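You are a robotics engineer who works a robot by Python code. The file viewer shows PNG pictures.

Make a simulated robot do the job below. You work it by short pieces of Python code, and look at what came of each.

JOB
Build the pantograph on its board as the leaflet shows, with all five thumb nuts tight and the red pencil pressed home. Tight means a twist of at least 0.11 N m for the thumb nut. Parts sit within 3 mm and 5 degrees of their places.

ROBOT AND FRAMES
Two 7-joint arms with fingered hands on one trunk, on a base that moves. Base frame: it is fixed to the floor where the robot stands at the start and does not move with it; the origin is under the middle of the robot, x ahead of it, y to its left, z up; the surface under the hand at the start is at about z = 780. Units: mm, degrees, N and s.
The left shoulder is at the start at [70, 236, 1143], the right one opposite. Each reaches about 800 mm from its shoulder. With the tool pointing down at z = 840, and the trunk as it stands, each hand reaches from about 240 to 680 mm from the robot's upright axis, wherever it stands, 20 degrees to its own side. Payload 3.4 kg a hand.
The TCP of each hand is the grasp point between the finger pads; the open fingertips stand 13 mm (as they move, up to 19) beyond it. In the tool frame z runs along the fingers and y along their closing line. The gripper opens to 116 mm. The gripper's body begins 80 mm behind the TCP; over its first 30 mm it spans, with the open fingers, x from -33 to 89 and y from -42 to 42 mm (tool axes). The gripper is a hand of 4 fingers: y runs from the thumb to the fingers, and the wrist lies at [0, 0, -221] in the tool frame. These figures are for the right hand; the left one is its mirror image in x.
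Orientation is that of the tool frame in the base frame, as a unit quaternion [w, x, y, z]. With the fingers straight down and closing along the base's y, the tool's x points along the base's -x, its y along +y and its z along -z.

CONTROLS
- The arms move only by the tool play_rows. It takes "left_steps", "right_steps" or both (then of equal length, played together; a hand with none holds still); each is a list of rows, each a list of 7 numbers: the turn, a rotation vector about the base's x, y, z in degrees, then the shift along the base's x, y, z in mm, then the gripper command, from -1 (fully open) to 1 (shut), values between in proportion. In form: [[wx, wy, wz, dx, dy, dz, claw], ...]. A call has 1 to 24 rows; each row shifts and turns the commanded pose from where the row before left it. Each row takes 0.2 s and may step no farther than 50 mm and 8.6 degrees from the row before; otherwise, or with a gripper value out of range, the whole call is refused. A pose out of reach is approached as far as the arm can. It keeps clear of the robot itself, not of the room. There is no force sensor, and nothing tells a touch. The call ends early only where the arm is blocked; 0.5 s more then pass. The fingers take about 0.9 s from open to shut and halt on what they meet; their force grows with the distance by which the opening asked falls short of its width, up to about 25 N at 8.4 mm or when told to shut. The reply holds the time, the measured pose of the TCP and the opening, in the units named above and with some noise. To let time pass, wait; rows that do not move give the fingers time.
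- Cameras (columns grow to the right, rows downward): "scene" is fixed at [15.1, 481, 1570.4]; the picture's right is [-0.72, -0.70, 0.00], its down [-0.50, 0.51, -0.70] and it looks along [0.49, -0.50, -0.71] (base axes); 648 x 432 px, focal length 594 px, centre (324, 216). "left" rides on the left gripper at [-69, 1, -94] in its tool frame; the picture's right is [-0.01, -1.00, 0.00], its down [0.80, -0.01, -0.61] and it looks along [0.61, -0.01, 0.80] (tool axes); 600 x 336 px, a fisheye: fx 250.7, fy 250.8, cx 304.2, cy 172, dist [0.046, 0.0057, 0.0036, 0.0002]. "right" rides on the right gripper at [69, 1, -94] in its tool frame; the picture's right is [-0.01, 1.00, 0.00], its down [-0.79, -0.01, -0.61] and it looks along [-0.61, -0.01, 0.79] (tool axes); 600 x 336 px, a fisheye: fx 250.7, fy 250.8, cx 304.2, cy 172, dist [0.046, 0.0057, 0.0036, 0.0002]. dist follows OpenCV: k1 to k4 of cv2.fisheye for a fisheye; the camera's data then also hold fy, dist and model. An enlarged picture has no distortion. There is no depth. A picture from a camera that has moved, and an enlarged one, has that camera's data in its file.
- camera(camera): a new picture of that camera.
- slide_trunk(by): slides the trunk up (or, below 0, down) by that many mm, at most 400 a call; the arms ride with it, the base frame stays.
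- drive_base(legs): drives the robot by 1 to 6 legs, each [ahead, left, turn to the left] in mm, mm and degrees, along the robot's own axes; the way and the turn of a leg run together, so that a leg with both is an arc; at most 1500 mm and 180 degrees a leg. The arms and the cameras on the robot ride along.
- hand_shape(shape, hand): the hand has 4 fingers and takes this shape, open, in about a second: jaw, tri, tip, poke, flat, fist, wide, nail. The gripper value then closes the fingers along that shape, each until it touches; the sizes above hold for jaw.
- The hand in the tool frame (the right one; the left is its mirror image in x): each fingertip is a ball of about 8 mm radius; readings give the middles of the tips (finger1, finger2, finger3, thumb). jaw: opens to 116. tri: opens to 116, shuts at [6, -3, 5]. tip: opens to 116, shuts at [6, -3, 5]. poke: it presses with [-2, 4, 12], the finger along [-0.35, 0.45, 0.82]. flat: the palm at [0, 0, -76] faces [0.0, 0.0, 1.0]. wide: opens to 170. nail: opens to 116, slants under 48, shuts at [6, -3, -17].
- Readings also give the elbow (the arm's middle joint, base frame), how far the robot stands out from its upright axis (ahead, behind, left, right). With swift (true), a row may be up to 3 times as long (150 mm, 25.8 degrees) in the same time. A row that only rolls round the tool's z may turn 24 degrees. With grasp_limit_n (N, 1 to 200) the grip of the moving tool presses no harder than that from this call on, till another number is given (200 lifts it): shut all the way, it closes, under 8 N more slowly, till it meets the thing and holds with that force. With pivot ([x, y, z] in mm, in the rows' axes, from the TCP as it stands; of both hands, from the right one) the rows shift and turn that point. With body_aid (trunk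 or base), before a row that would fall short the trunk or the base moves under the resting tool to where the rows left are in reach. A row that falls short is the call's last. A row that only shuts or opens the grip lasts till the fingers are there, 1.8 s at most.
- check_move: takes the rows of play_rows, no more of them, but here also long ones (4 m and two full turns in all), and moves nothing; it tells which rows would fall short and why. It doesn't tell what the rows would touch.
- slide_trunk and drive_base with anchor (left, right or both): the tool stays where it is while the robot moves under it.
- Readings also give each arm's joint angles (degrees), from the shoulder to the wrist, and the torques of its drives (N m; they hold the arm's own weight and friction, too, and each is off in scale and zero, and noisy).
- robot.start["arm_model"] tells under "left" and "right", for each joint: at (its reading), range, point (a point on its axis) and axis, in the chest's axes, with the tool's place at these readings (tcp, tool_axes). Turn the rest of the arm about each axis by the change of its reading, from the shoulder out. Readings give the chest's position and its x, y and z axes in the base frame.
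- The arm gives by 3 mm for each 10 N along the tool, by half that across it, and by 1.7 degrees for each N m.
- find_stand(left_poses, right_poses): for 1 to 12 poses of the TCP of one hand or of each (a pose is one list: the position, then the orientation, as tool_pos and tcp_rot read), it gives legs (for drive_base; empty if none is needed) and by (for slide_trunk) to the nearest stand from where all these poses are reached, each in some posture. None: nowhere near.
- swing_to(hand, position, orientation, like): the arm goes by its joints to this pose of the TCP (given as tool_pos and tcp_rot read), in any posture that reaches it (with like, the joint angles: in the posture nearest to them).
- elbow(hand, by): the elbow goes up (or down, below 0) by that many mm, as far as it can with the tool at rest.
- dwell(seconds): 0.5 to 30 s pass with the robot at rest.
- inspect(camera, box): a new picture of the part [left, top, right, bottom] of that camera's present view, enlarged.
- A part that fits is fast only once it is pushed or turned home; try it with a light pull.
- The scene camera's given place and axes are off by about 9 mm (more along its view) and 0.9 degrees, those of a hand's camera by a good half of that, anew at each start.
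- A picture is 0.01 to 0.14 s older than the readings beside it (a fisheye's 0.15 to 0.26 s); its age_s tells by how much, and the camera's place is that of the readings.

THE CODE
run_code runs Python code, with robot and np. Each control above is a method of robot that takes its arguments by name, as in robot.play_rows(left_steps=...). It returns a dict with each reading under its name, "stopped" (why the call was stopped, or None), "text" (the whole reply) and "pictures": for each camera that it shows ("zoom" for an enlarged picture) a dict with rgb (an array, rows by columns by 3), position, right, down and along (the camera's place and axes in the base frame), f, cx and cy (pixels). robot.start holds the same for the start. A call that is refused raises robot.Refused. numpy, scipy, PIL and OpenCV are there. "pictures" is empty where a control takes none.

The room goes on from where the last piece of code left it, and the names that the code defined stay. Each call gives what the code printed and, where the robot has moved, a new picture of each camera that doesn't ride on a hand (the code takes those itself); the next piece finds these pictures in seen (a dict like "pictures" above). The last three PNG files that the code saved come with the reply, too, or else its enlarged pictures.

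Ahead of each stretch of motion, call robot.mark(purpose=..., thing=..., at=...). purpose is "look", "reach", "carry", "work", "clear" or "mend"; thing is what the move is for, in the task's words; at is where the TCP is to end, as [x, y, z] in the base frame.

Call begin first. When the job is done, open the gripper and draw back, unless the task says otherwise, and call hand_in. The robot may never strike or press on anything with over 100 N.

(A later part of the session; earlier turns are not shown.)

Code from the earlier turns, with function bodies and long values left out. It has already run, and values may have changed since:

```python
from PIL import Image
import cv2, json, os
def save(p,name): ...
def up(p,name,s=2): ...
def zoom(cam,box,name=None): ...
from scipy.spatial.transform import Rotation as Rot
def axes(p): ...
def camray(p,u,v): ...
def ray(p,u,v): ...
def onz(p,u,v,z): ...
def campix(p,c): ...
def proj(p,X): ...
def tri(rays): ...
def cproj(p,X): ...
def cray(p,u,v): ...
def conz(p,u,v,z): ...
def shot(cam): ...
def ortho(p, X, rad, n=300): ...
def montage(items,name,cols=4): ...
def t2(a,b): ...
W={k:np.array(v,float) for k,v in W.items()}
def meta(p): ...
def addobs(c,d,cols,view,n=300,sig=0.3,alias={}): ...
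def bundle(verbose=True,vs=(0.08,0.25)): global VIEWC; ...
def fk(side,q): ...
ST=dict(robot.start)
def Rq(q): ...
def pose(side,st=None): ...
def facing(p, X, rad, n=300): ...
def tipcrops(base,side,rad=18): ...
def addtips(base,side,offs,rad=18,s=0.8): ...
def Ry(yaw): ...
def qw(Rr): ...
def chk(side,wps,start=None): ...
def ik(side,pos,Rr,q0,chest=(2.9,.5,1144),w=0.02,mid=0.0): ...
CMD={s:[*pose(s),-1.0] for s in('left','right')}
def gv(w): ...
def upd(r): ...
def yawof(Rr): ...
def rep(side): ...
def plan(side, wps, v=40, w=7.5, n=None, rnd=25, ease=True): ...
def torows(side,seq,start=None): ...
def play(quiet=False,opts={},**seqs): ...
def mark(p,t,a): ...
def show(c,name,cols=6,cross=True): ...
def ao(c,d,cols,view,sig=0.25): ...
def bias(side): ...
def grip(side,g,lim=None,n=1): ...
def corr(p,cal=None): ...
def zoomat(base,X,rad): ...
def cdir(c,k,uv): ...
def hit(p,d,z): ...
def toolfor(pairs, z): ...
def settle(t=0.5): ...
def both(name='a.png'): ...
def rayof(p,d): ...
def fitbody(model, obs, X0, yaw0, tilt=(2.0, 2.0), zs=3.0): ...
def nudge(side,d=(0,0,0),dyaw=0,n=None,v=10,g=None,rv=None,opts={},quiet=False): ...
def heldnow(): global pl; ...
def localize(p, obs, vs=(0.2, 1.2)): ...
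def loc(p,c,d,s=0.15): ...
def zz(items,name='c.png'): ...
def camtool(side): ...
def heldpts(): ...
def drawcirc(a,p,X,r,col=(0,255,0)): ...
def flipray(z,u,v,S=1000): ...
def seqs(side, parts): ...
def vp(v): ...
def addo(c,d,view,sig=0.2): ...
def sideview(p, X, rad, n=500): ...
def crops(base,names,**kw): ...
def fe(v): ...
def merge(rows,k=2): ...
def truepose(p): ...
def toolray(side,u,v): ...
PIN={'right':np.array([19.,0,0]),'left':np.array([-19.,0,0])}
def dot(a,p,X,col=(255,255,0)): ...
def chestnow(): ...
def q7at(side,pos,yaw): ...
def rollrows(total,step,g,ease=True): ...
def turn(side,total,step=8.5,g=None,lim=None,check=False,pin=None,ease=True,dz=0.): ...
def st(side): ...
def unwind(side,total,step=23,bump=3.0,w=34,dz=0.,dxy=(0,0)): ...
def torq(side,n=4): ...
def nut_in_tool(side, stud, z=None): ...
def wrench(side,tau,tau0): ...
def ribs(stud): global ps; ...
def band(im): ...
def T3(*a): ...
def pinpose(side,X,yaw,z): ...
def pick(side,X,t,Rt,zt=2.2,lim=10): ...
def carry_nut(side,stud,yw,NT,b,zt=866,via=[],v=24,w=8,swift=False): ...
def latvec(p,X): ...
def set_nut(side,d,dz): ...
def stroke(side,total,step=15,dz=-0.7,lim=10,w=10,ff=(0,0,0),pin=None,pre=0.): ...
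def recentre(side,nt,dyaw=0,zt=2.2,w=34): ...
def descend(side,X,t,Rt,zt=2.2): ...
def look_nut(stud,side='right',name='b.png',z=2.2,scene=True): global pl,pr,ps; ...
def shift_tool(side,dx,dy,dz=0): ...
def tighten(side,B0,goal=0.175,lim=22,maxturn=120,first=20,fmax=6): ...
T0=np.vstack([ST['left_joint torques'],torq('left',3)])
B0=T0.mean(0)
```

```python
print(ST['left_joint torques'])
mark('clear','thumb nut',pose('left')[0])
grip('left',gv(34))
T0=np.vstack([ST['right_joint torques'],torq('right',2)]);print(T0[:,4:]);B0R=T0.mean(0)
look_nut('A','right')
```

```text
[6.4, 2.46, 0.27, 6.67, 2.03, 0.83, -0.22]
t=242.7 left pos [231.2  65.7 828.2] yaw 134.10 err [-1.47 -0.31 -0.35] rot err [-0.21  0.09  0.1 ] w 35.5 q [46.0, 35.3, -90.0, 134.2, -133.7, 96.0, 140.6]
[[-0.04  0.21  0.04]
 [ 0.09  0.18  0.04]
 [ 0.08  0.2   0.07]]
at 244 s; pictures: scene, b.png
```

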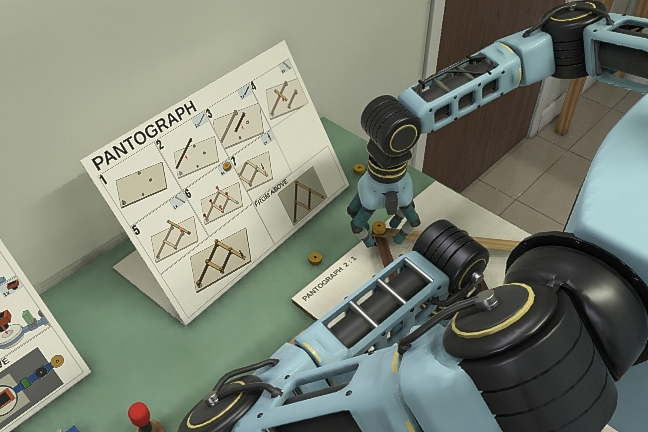

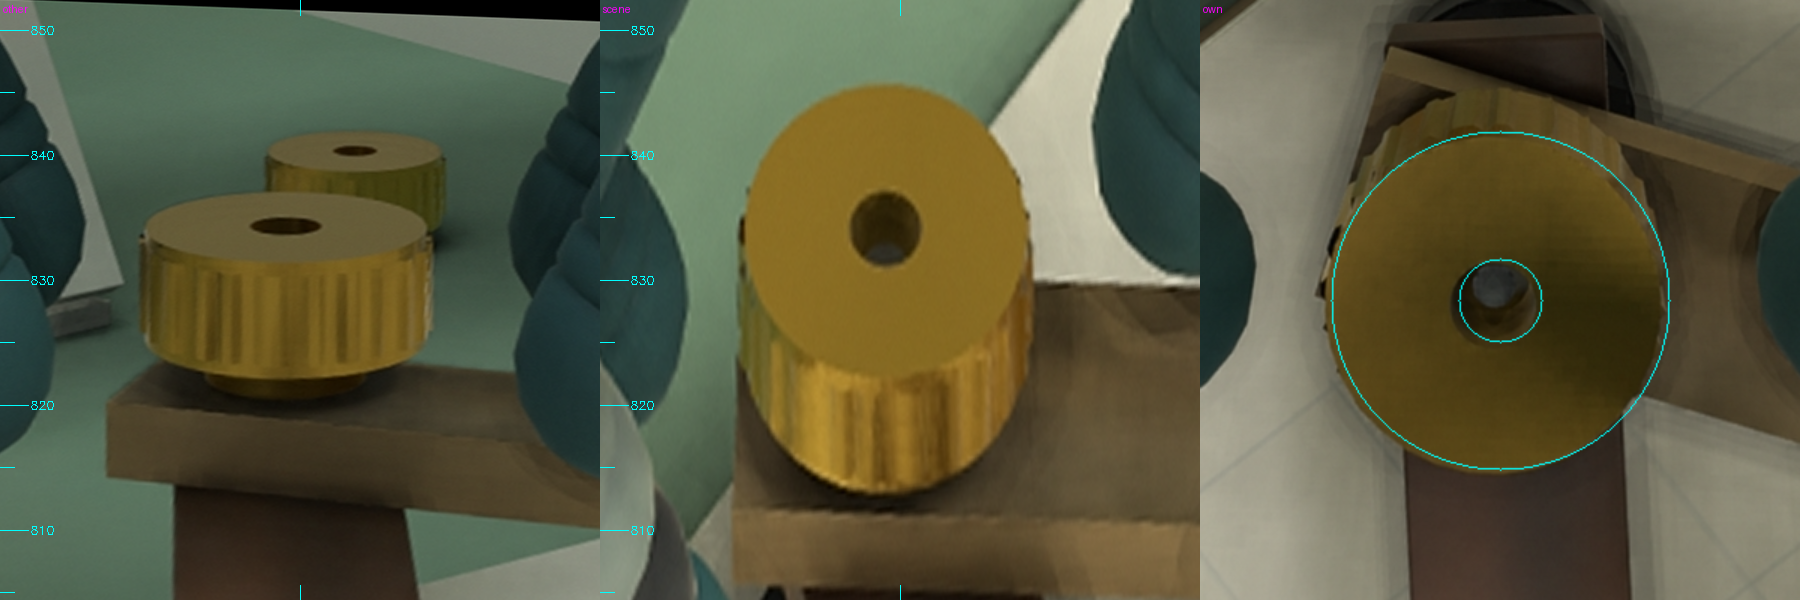

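```python
def turn(side,total,step=8.5,g=None,lim=None,check=False,pin=None,ease=True,dz=0.):
    c=CMD[side];g=c[2] if g is None else g
    off=c[1].apply(PIN[side] if pin is None else pin);rows=rollrows(total,step,g,ease)
    for r_ in rows: r_[5]=float(dz*r_[2]/total)
    kw={side+'_steps':rows,'pivot':[float(x) for x in off]}
    if check: return robot.check_move(**kw)['text']
    if step>8.6: kw['swift']=True
    if lim: kw['grasp_limit_n']=lim
    r=upd(robot.play_rows(**kw))
    Rz=Rot.from_euler('z',total,degrees=True);CMD[side]=[c[0]+off-Rz.apply(off)+[0,0,dz],Rz*c[1],rows[-1][6]]
    if r['stopped']: print('STOPPED',r['text'])
    return r
mark('work','thumb nut',pose('right')[0])
tot=tighten('right',B0R,maxturn=190,first=16,goal=0.17)
look_nut('A','right')
```

```text
grip [-0.33  0.09 -0.96  0.06]
16 [-0.36 -0.14 -0.79  0.06] [0.06] [18.8, 17.1, 4.4] [17.8, -14.5, 2.8]
24 [-0.2   0.02 -1.76  0.06] [0.06] [18.8, 17.1, 4.4] [17.8, -14.5, 2.8]
32 [-0.25  0.18 -0.77  0.  ] [0.] [18.8, 17.1, 4.4] [17.8, -14.5, 2.8]
48 [-0.66 -0.66 -0.23  0.03] [0.03] [18.9, 15.5, 4.2] [17.8, -14.5, 2.8]
64 [-0.45  0.23 -2.49  0.  ] [0.] [18.9, 15.5, 4.2] [18.5, -15.0, 4.6]
80 [-1.15 -0.61 -1.06  0.01] [0.01] [18.9, 15.5, 4.2] [18.5, -15.0, 4.6]
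96 [-1.49 -1.99  0.53  0.03] [0.03] [18.9, 15.5, 4.2] [18.5, -15.0, 4.6]
112 [-2.7  -2.2  -2.2   0.12] [0.17 0.07] [18.9, 15.5, 4.2] [18.5, -15.0, 4.6]
117 [-5.1  -1.99 -1.06  0.07] [0.07] [18.9, 15.5, 4.2] [18.5, -15.0, 4.6]
125 [-7.76 -0.47 -1.18  0.22] [0.22 0.22] [18.9, 15.5, 4.2] [17.8, -14.5, 4.3]
at 255 s; pictures: scene, b.png
```

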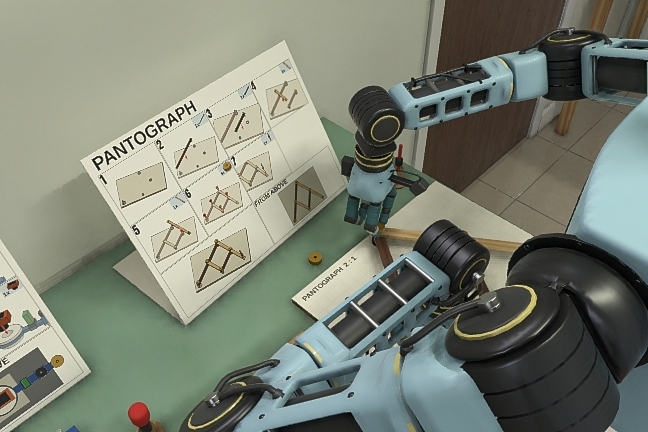

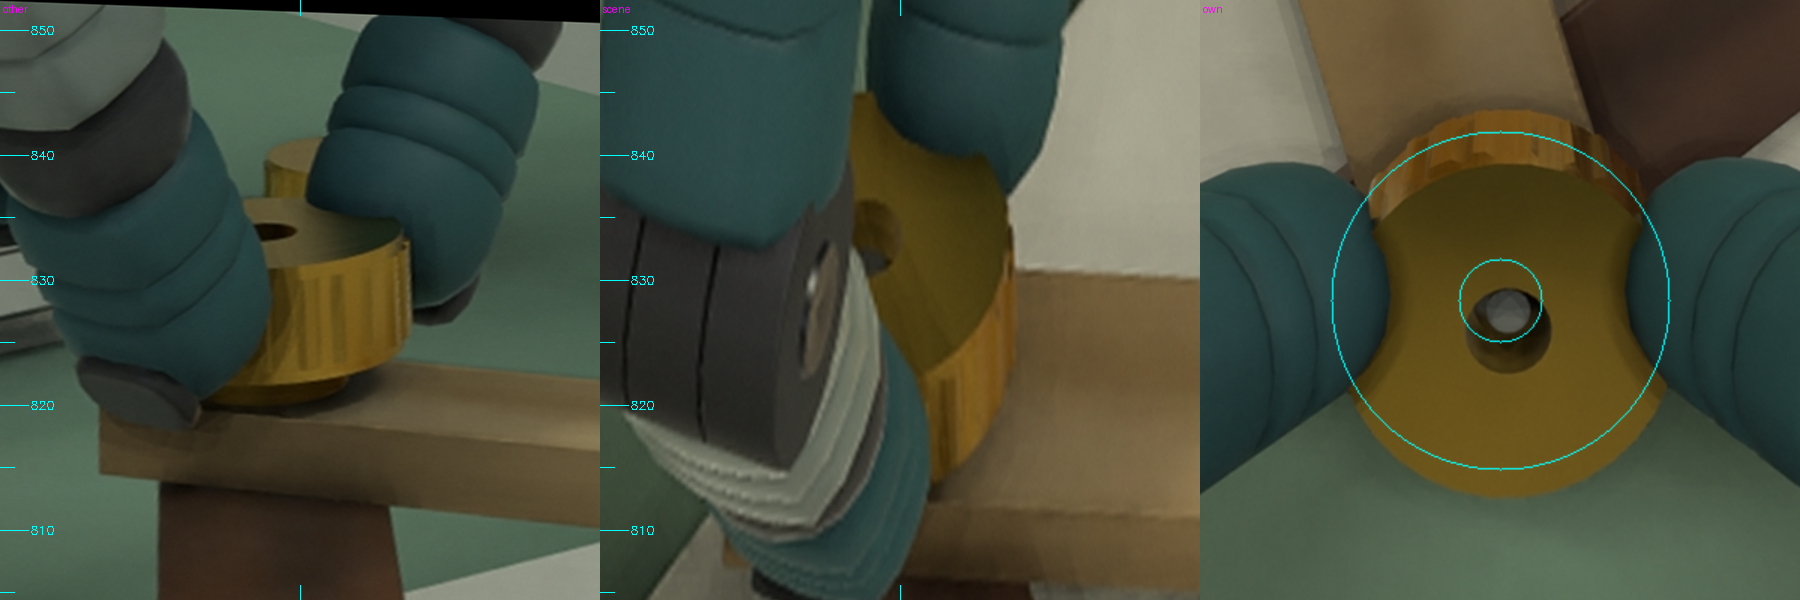

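```python
mark('clear','thumb nut',pose('right')[0]+[0,0,30])
grip('right',gv(34))
cL=CMD['left'][0];cR=CMD['right'][0]
sl=plan('left',[(cL+[0,0,45],None,None),((415,150,895),56,None)],v=28,w=8,rnd=20)
yw=100;b=np.array([-3.3,1.5,4.0]);tg=pinpose('right',W['n2'],yw,811)
sr=plan('right',[(cR+[0,0,28],None,None),(np.r_[(tg-b)[:2],850],yw,None),(tg-b,yw,None)],v=24,w=8,rnd=14)
n=max(len(sl),len(sr));print(len(sl),len(sr));sl+=[sl[-1]]*(n-len(sl));sr+=[sr[-1]]*(n-len(sr))
print(np.array([[*a[0],yawof(a[1]),*b_[0],yawof(b_[1])] for a,b_ in zip(sl,sr)]))
ck=robot.check_move(left_steps=torows('left',sl),right_steps=torows('right',sr))['text'];print(ck)
if ck.startswith('every'):
    mark('reach','thumb nut',tg)
    play(left=sl,right=sr);settle();rep('right')
    pl=shot('left');pr=shot('right');ps=shot('scene');both()
    W['NA']=W['A']+[0,0,2.3];W['NP']=W['P']+[0,0,2.5]
    cr=crops(pr,['n2','cFL','M','NP','cNL']);cl=crops(pl,['M','T','NP','NA','NB','cFL','n2','S','cNR']);cs=crops(ps,['M','NA','NB'])
    show({**cr,**{'l'+k:v for k,v in cl.items()},**{'s'+k:v for k,v in cs.items()}},'b.png',7)
```

```text
t=256.2 right pos [468.5 -73.6 836.2] yaw 16.91 err [-2.53  1.63  4.68] rot err [ 0.24 -0.08 -0.09] w 34.7 q [64.0, 26.5, -82.4, 90.0, 66.7, -85.4, -44.1]
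13 15
[[232.67  66.01 842.38 134.   471.03 -75.23 843.37  17.  ]
 [233.18  66.25 866.56 133.78 471.76 -72.68 858.91  18.86]
 [246.94  72.58 875.23 127.9  474.78 -62.04 858.42  26.63]
 [265.41  81.09 877.4  120.   477.86 -51.21 857.51  34.53]
 [283.88  89.6  879.57 112.09 480.93 -40.39 856.6   42.43]
 [302.34  98.11 881.75 104.19 484.01 -29.56 855.7   50.33]
 [320.81 106.61 883.92  96.29 487.08 -18.74 854.79  58.23]
 [339.28 115.12 886.09  88.39 490.16  -7.91 853.89  66.14]
 [357.75 123.63 888.27  80.49 493.23   2.91 852.98  74.04]
 [376.22 132.13 890.44  72.59 496.31  13.74 852.07  81.94]
 [394.69 140.64 892.61  64.69 499.39  24.56 851.17  89.84]
 [408.54 147.02 894.24  58.77 502.44  35.3  850.08  97.68]
 [415.   150.   895.    56.   503.34  38.48 833.07 100.  ]
 [415.   150.   895.    56.   503.34  38.48 815.3  100.  ]
 [415.   150.   895.    56.   503.34  38.48 807.   100.  ]]
every row is in reach
left fingertips at the last pose, as now bent (base frame): [[404.0, 179.0, 891.0], [383.0, 148.0, 891.0], [425.0, 120.0, 890.0], [447.0, 151.0, 891.0]]
right fingertips at the last pose, as now bent (base frame): [[479.0, 14.0, 807.0], [473.0, 52.0, 807.0], [520.0, 60.0, 807.0], [528.0, 24.0, 807.0]]
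t=260.5 left pos [415.  149.4 896.2] yaw 56.21 err [ 0.  -0.6  1.2] rot err [-0.21  0.15  0.21] w 35.4 q [66.9, 46.4, -79.9, 113.8, -107.0, 90.1, 32.1]
t=260.5 right pos [499.1  35.7 810.2] yaw 99.98 err [-4.24 -2.78  3.2 ] rot err [ 0.01 -0.16 -0.02] w 35.4 q [67.7, -0.2, -89.2, 57.6, 70.4, -78.8, -130.3]
t=261.0 right pos [499.   35.7 810.6] yaw 99.98 err [-4.34 -2.78  3.6 ] rot err [ 0.01 -0.16 -0.02] w 35.4 q [67.8, -0.1, -89.2, 57.8, 70.4, -78.8, -130.3]
at 261 s; pictures: scene, a.png, b.png
```

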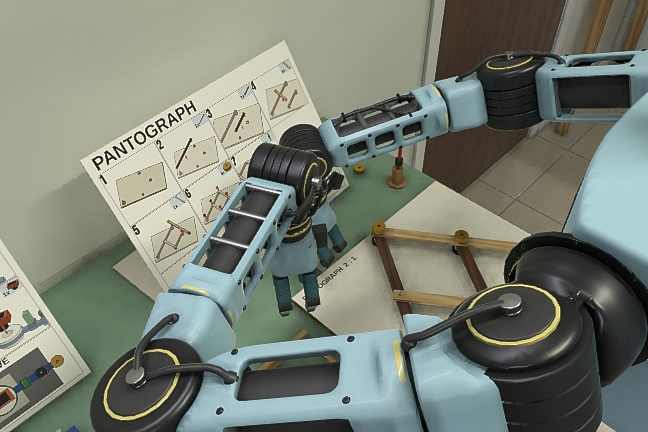

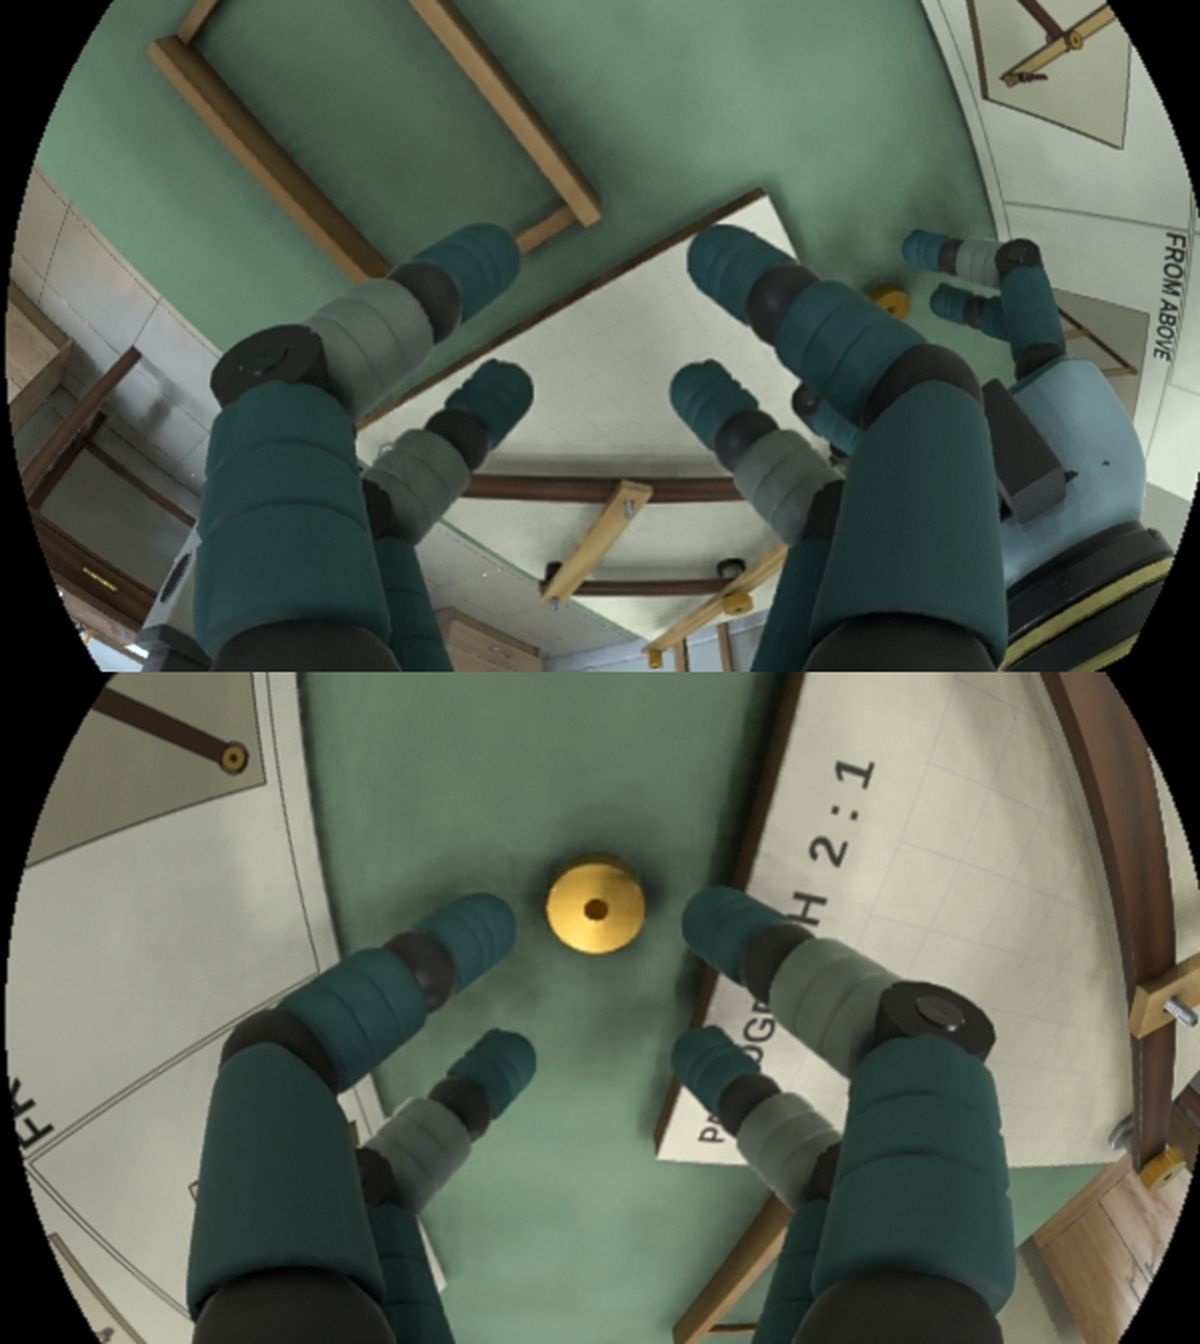

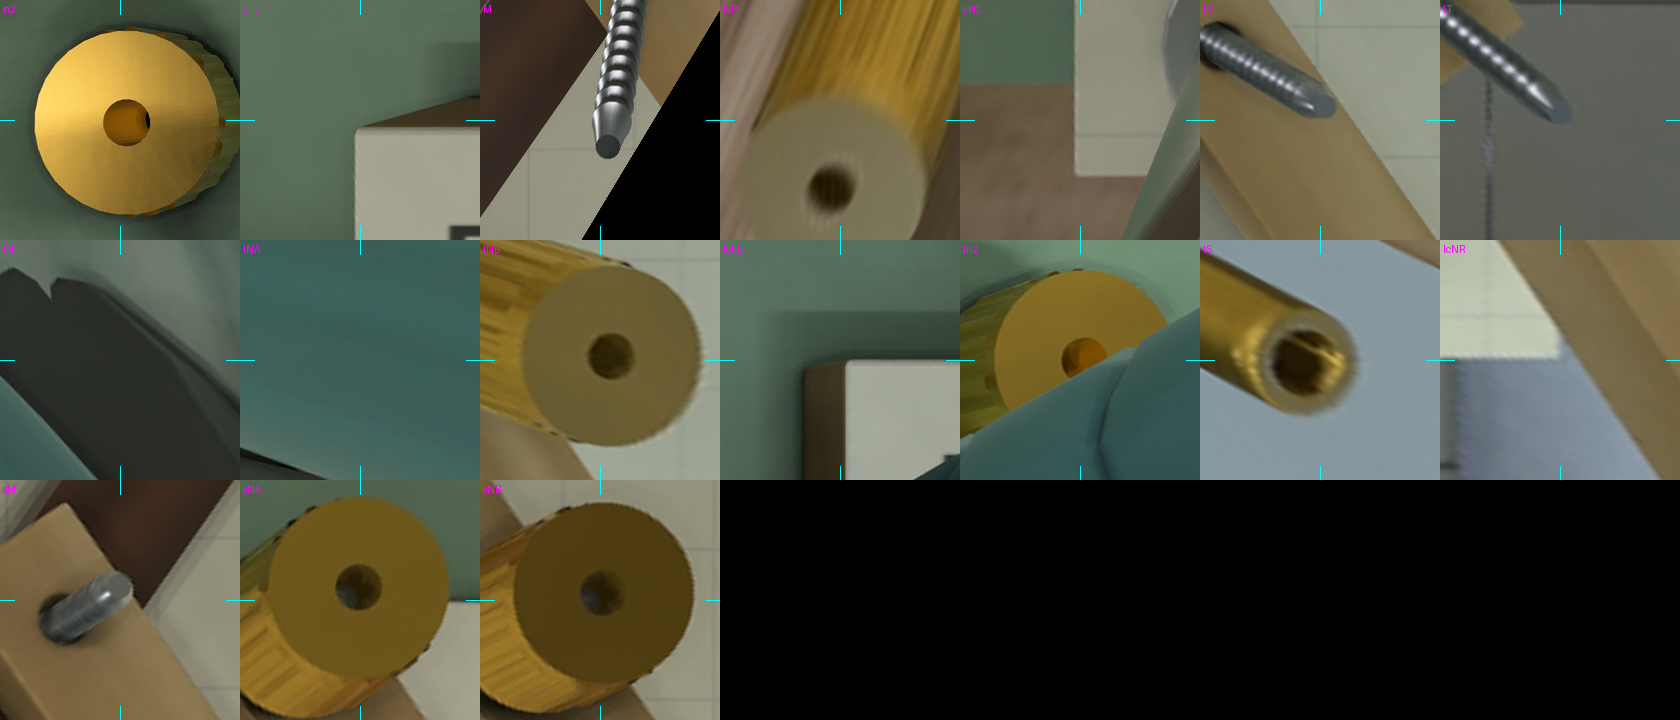

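```python
loc(pr,cr,dict(n2=(126.5,122.5),cFL=(355,127.5),cNL=(1075,176)),s=.15)
loc(pl,cl,dict(cFL=(845,360),n2=(1084.5,361),cNR=(1560,357)),s=.15)
W['M']=T3((pr,cr,'M',(608,147)),(pl,cl,'M',(1323,107)),(ps,cs,'M',(117,585)))
W['NB']=T3((pl,cl,'NB',(611,356)),(ps,cs,'NB',(604,593)))
W['NA']=hit(ps,cdir(cs,'NA',(358.5,587)),W['NB'][2]);print('NA',W['NA'])
W['T']=hit(pl,cdir(cl,'T',(1560,113)),830.5);print('T',W['T'],'S',hit(pl,cdir(cl,'S',(1307,361)),836.6),'NP',hit(pr,cdir(cr,'NP',(831,189)),827.2))
t,Rt=truepose(pr);print('nut in tool',Rt.inv().apply(W['n2']-t))
descend('right',W['n2'],t,Rt)
pr=shot('right');Image.fromarray(nut_in_tool('right','M',z=2.2)).resize((600,600)).save('a.png')
```

```text
view [ 0.07 -0.16  0.04 -0.12  0.35  2.06] res [0.05 0.07 0.04]
view [-0.01 -0.02 -0.02 -0.32 -0.36 -0.59] res [0.04 0.05 0.01]
M [333.11   0.17 830.56] [0.17 0.11 0.21]
NB [ 332.59 -160.84  832.86] [0.02 0.02]
NA [448.13 -80.69 832.86]
T [217.51 -80.19 830.5 ] S [ 216.83 -238.82  836.6 ] NP [218.38  80.35 827.2 ]
right true [499.48  37.47 810.1 ] true-cmd [-3.86 -1.01  3.1 ] [ 0.05 -0.17 -0.11] true-read [ 0.48  1.77 -0.5 ]
nut in tool [16.63 -0.96 17.59]
d [  0.59   2.51 -15.39]
t=262.8 right pos [502.1  40.3 798.2] yaw 99.82 err [-1.83 -0.69  6.59] rot err [ 0.09 -0.07 -0.18] w 34.4 q [66.6, -2.3, -89.4, 53.7, 69.9, -77.3, -131.7]
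[[18.5, 25.0, 2.8], [-19.1, 21.3, 4.4], [-18.8, -23.7, 4.1], [17.6, -25.6, 4.1]] [9.65, -2.77, 3.9, 2.05, 0.71, -0.48, -0.05]
at 263 s; pictures: scene, a.png
```

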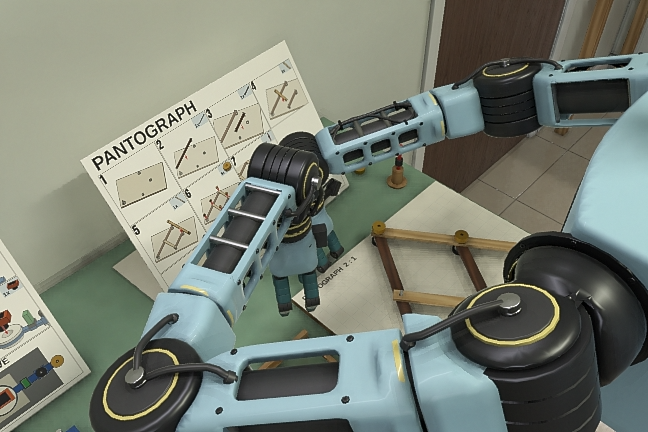

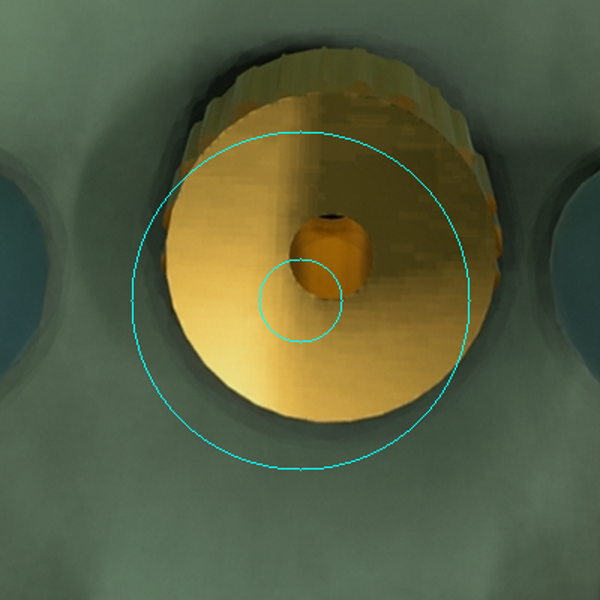

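```python
mark('mend','thumb nut',pose('right')[0])
c=CMD['right'];X=c[0]+c[1].apply(PIN['right']);R2=Ry(80);p2=X-R2.apply(PIN['right'])
s=seqs('right',[([(c[0]+[0,0,5],None,gv(30))],dict(n=1)),([(p2+[0,0,5],R2,gv(29))],dict(n=3,ease=False)),([(p2,R2,gv(29))],dict(n=2))])
play(quiet=True,right=s);settle();rep('right');st('right')
pr=shot('right');Image.fromarray(nut_in_tool('right','M',z=2.2)).resize((600,600)).save('a.png');up(pr,'b.png')
```

```text
t=265.0 right pos [507.3  40.5 795.5] yaw 80.02 err [-3.23 -0.49  3.89] rot err [-0.06  0.25  0.02] w 28.7 q [66.2, -3.8, -88.7, 50.1, 69.6, -77.2, -114.0]
[[19.2, 21.9, 5.8], [-19.1, 23.0, 5.2], [-19.2, -21.9, 4.6], [17.6, -23.4, 5.0]] [12.54, -2.23, 4.61, 1.97, 0.04, 0.15, 0.05]
at 265 s; pictures: scene, a.png, b.png
```

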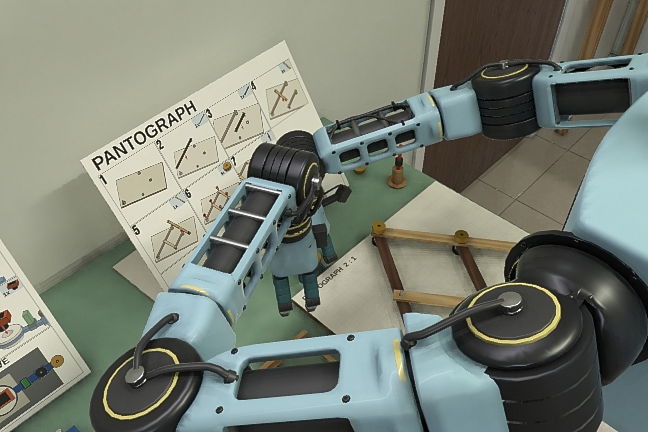

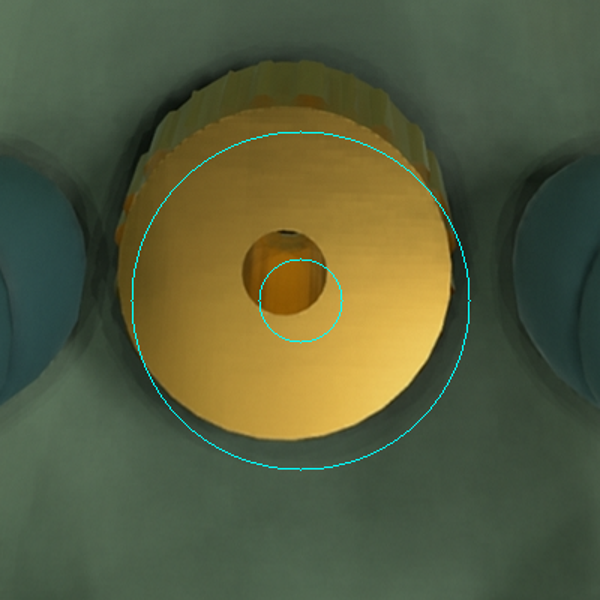

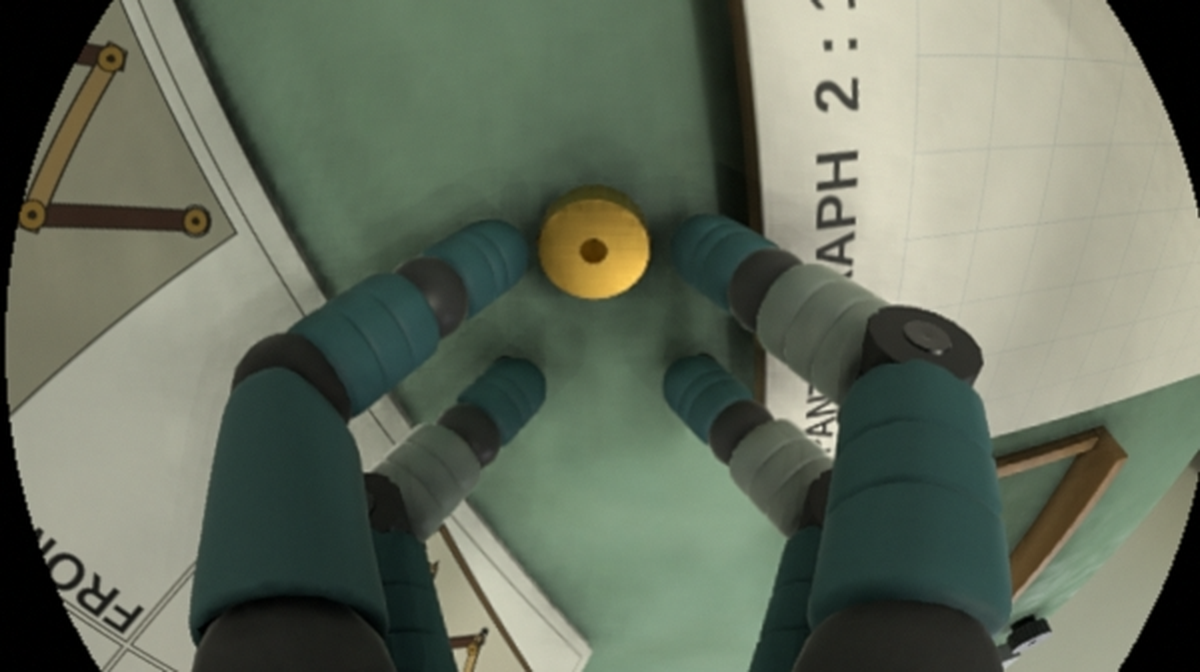

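```python
shift_tool('right',0.9,-0.6,-0.9);grip('right',gv(10),10);settle();st('right')
pr=shot('right');a0=cv2.resize(nut_in_tool('right','M',z=2.2),(600,600))
NT=np.array([19.2,0,2.4])
for y in(145,155):print(y,q7at('right',pinpose('right',W['M'],y,836),y))
if carry_nut('right','M',152,NT,(-4,-0.5,3),zt=856,via=[((420,0,856),118,None)],v=26,w=8):
    pl=shot('left');pr=shot('right');ps=shot('scene')
    t,Rt=pose('right');pts=dict(W);pts['nut']=t+Rt.apply(NT);W['NP']=np.r_[W['P'][:2],827.0];pts['NP']=W['NP']
    cr=crops(pr,['nut','cFL','cNL','NP','T','NA'],pts=pts);cs=crops(ps,['nut'],pts=pts);cl=crops(pl,['nut','cFL','M','T','NB'],pts=pts)
    show({**cr,**{'s'+k:v for k,v in cs.items()},**{'l'+k:v for k,v in cl.items()}},'a.png',6)
    montage([(a0,'before'),(cv2.resize(nut_in_tool('right','M',z=2.2),(600,600)),'own'),(sideview(pl,W['M']+[0,0,4],24,600),'l'),(sideview(ps,W['M']+[0,0,4],24,600),'s')],'b.png',2)
```

```text
t=266.6 right pos [508.   37.9 795.9] yaw 80.02 err [-2.96 -2.1   5.19] rot err [-0.06  0.25  0.02] w 16.0 q [66.2, -3.7, -88.7, 50.1, 69.6, -77.1, -114.2]
[[19.3, 17.3, 4.3], [-18.4, 8.2, 2.0], [-18.7, -5.6, 2.6], [19.1, -16.2, 4.2]] [12.68, -1.95, 4.67, 1.67, 0.07, 0.15, 0.0]
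145 (array([  72.,   17., -101.,  110.,   68.,  -81., -139.]), np.float64(0.0))
155 (array([  73.,   17., -103.,  110.,   68.,  -80., -148.]), np.float64(0.0))
15 every row is in reach
right fingertips at the last pose, as now bent (base frame): [[326.0, -15.0, 847.0], [296.0, 10.0, 850.0], [303.0, 23.0, 850.0], [341.0, 14.0, 848.0]]
t=271.2 right pos [319.1   7.5 851.9] yaw 151.98 err [-1.05 -2.19  4.44] rot err [-0.03 -0.11 -0.02] w 14.7 q [71.4, 18.3, -98.0, 112.4, 68.1, -84.5, -145.7]
[[19.3, 17.3, 4.3], [-19.4, 6.4, 0.6], [-19.4, -4.2, 0.1], [19.1, -16.2, 4.2]] [9.88, -0.76, 6.24, 1.77, 0.12, 0.22, 0.03]
at 271 s; pictures: scene, a.png, b.png
```

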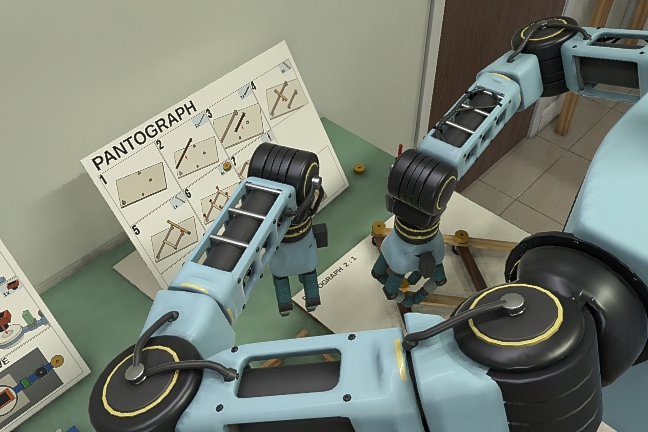

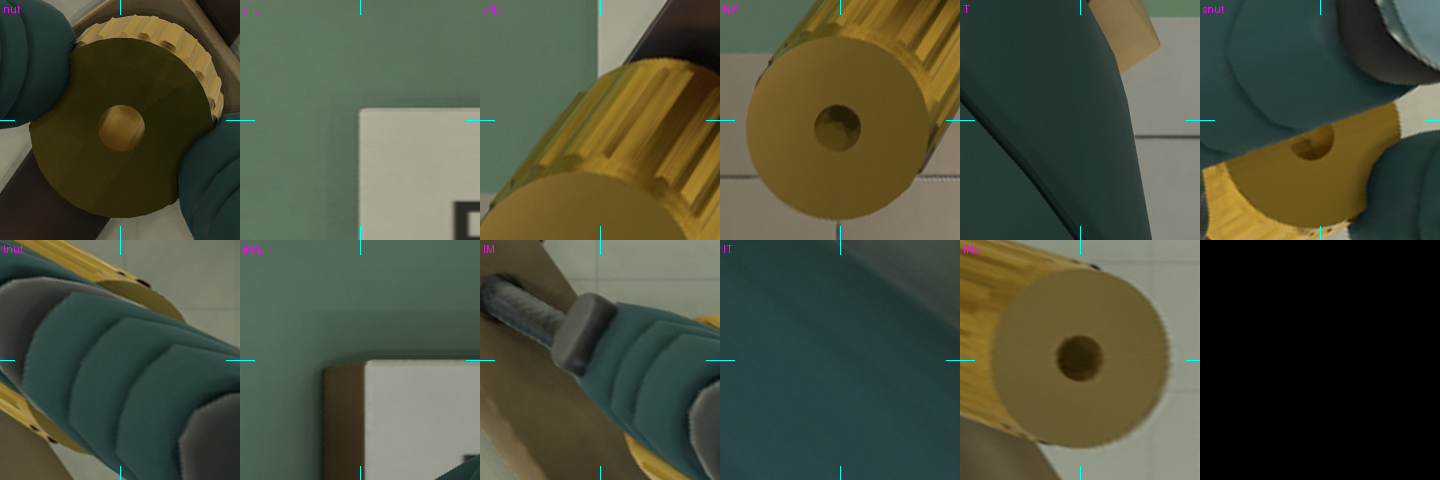

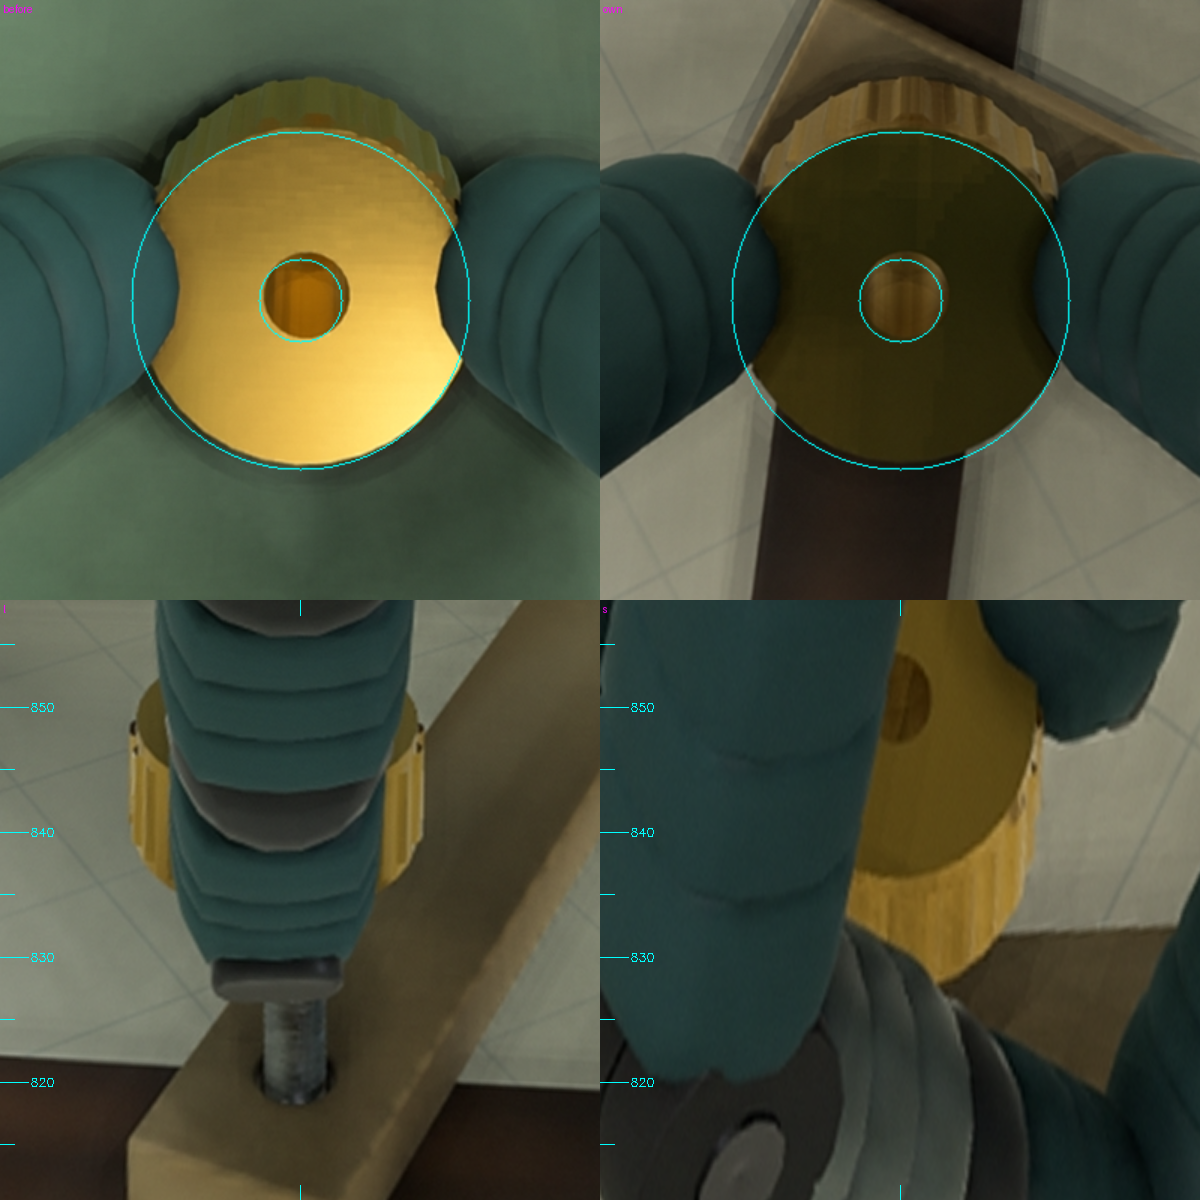

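```python
import inspect as _i
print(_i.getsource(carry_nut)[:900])
loc(pr,cr,dict(cFL=(359,108),NP=(837.5,128)))
print(truepose(pr))
print(cr.keys(),cs.keys(),cl.keys())
print(latvec(pl,W['M']),latvec(ps,W['M']))
```

```text
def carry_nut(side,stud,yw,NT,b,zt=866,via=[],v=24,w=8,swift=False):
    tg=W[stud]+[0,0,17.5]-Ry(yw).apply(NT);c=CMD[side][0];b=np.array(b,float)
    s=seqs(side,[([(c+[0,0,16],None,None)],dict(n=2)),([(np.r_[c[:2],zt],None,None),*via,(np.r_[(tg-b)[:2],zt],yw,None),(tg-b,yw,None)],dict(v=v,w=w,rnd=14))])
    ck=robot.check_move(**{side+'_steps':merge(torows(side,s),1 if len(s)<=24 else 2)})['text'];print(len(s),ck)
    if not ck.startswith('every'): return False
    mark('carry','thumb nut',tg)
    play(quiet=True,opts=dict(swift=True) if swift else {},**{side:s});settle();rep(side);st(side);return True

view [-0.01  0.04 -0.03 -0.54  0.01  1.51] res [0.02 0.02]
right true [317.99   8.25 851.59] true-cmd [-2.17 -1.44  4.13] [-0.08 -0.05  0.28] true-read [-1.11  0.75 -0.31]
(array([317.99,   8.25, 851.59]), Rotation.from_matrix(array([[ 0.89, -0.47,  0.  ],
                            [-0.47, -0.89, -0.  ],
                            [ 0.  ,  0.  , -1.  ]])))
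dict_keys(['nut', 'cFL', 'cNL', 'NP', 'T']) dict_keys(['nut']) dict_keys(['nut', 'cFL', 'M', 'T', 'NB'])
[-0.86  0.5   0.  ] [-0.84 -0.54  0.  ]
at 271 s; pictures: none, as the robot has not moved
```

```python
t,Rt=truepose(pr)
Xn=t+Rt.apply([19.3,0.3,2.4]);print('nut by tool',Xn, Xn-W['M'])
loc(pl,cl,dict(cFL=(365,360),NB=(1080,358)))
T3((pr,cr,'nut',(121.5,128)),(ps,cs,'nut',(1311,137)))
look_nut('M','right','b.png',z=2.4)
```

```text
right true [317.99   8.25 851.59] true-cmd [-2.17 -1.44  4.13] [-0.08 -0.05  0.28] true-read [-1.11  0.75 -0.31]
nut by tool [334.94  -1.   849.22] [ 1.83 -1.17 18.66]
view [-0.02 -0.01 -0.01 -0.34 -0.42 -0.51] res [0.02 0.01]
nut [334.45  -0.96 848.54] [0.13 0.13]
at 271 s; pictures: b.png
```

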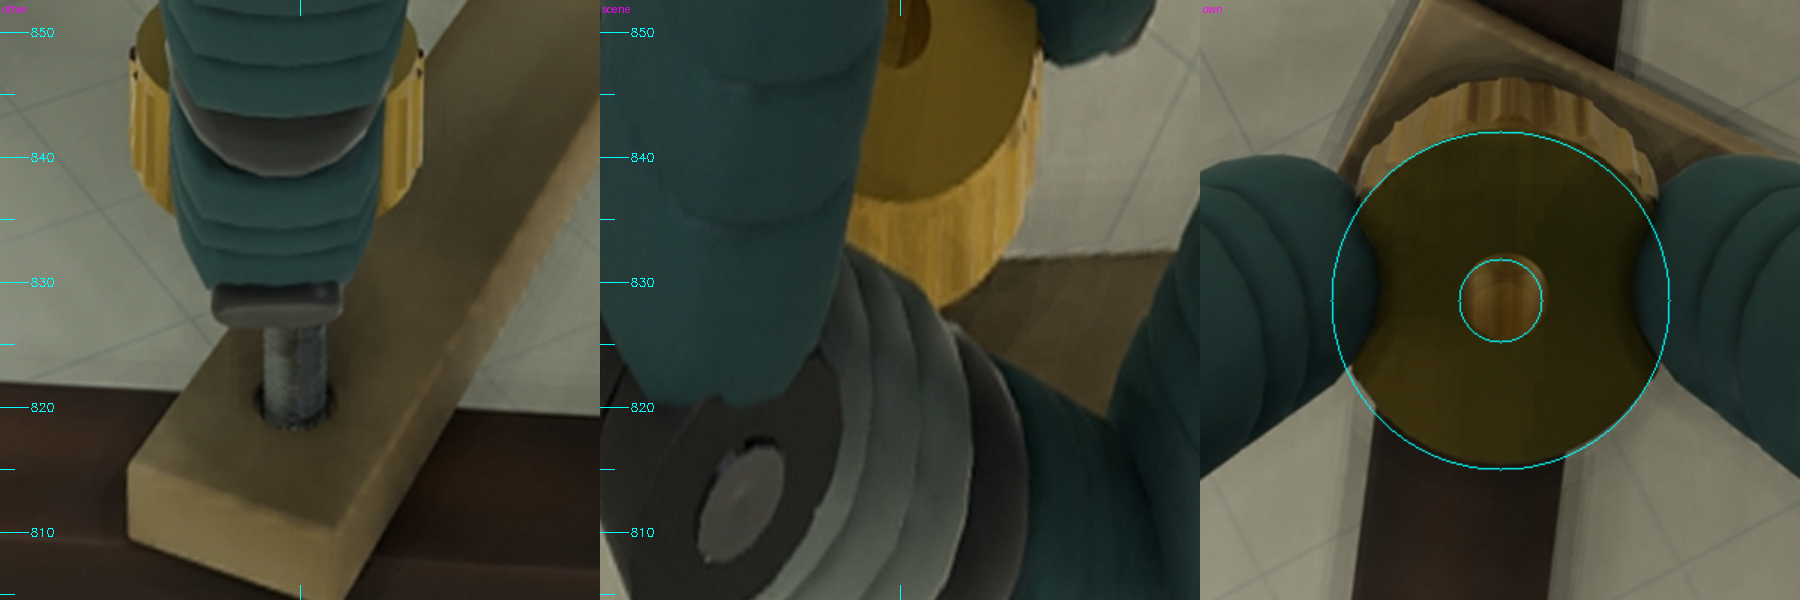

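```python
set_nut('right',(-1.4,0.95),-9)
look_nut('M','right','b.png',z=2.4)
```

```text
t=273.2 right pos [314.9  10.1 843.3] yaw 151.98 err [-3.85 -0.54  4.84] rot err [-0.14 -0.08 -0.02] w 14.8 q [70.6, 17.7, -98.8, 111.9, 67.0, -83.9, -145.2]
[[19.3, 17.3, 4.3], [-19.4, 6.4, 0.6], [-19.4, -4.2, 0.1], [19.1, -16.2, 4.2]] [8.81, -0.54, 5.68, 1.36, -0.08, 0.14, 0.03]
at 273 s; pictures: scene, b.png
```

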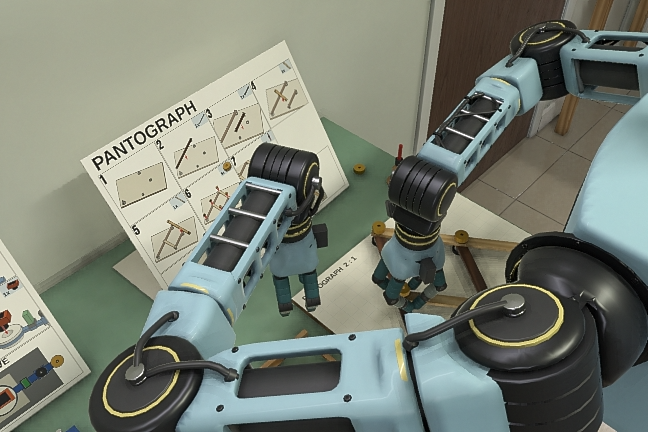

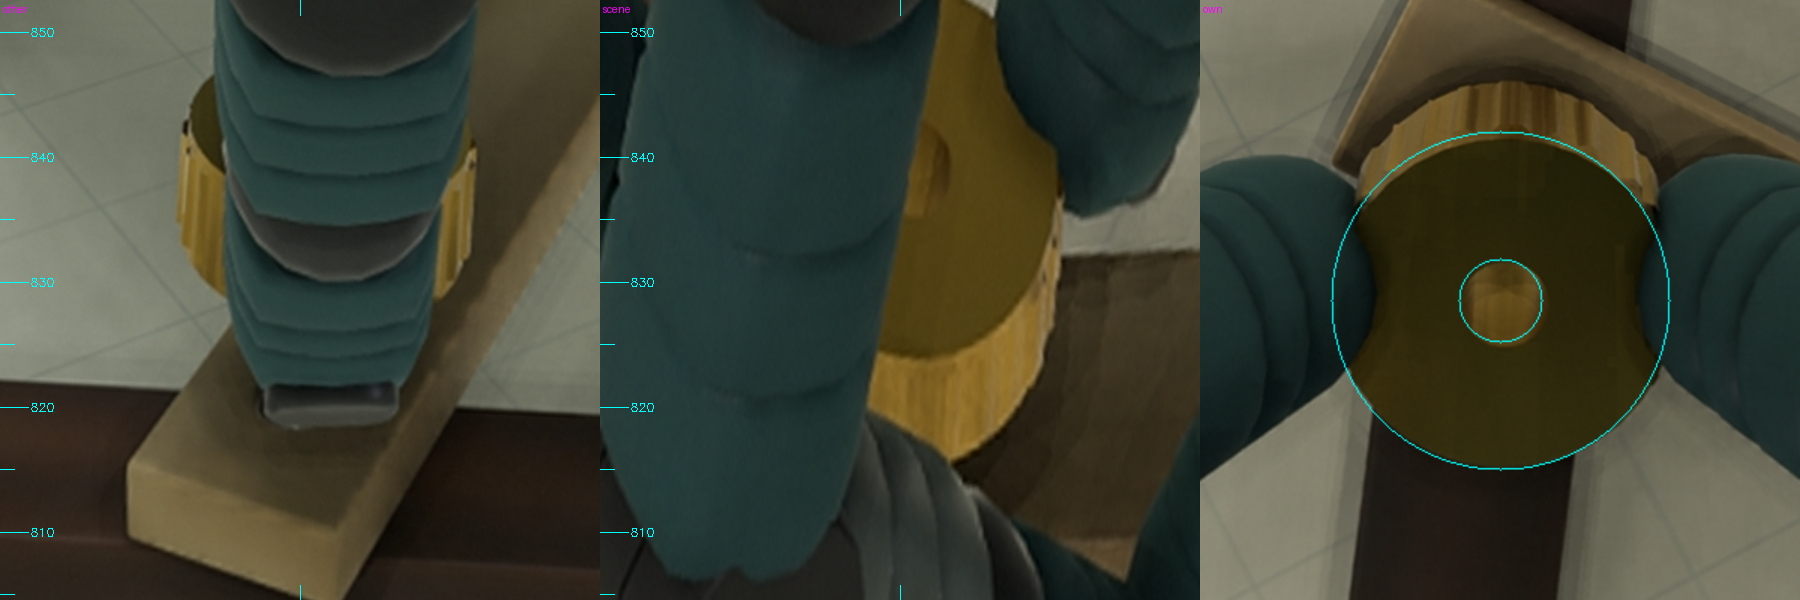

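```python
X0=np.array([331.3,1.3,841.5])
cr=crops(pr,['nut','cFL','NP'],pts=dict(W,nut=X0));cs=crops(ps,['nut'],pts=dict(W,nut=X0))
show({**{'r'+k:v for k,v in cr.items()},**{'s'+k:v for k,v in cs.items()}},'a.png',4)
```

```text
at 273 s; pictures: a.png
```

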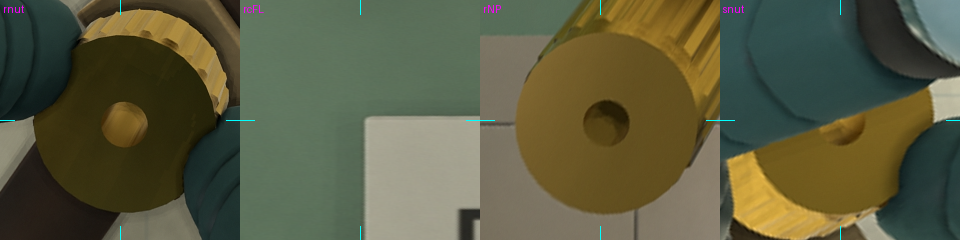

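```python
loc(pr,cr,dict(cFL=(365,116),NP=(606.5,123)))
t,Rt=truepose(pr)
print(t+Rt.apply([19.0,0.3,2.4]))
T3((pr,cr,'nut',(124.5,124)),(ps,cs,'nut',(841,123)))
```

```text
view [-0.04 -0.03  0.01 -0.83  0.21  0.77] res [0.01 0.02]
right true [314.47  10.66 844.19] true-cmd [-4.29  0.02  5.73] [ 0.   -0.2   0.21] true-read [-0.43  0.56  0.89]
[331.15   1.54 841.85]
nut [330.86   1.53 841.87] [0.14 0.14]
at 273 s; pictures: none, as the robot has not moved
```

```python
c=CMD['right'][0]
mark('carry','thumb nut',pose('right')[0]+[2,-1.25,-2])
s=seqs('right',[([(c+[0.9,-0.55,1.0],None,None)],dict(n=1)),([(c+[1.9,-1.2,0.8],None,None)],dict(n=1)),([(c+[1.9,-1.2,-0.8],None,None)],dict(n=2))])
play(quiet=True,right=s);settle();rep('right');st('right')
look_nut('M','right','b.png',z=2.4)
```

```text
t=275.1 right pos [317.3   8.8 844.4] yaw 152.12 err [-3.35 -0.64  6.74] rot err [-0.06 -0.22  0.12] w 14.5 q [70.7, 17.7, -98.8, 111.6, 67.0, -83.8, -145.4]
[[17.9, 16.3, 5.3], [-19.4, 6.4, 0.6], [-19.4, -4.2, 0.1], [18.9, -15.5, 4.7]] [8.16, -0.03, 4.38, 0.36, -0.17, 0.24, -0.03]
at 275 s; pictures: scene, b.png
```

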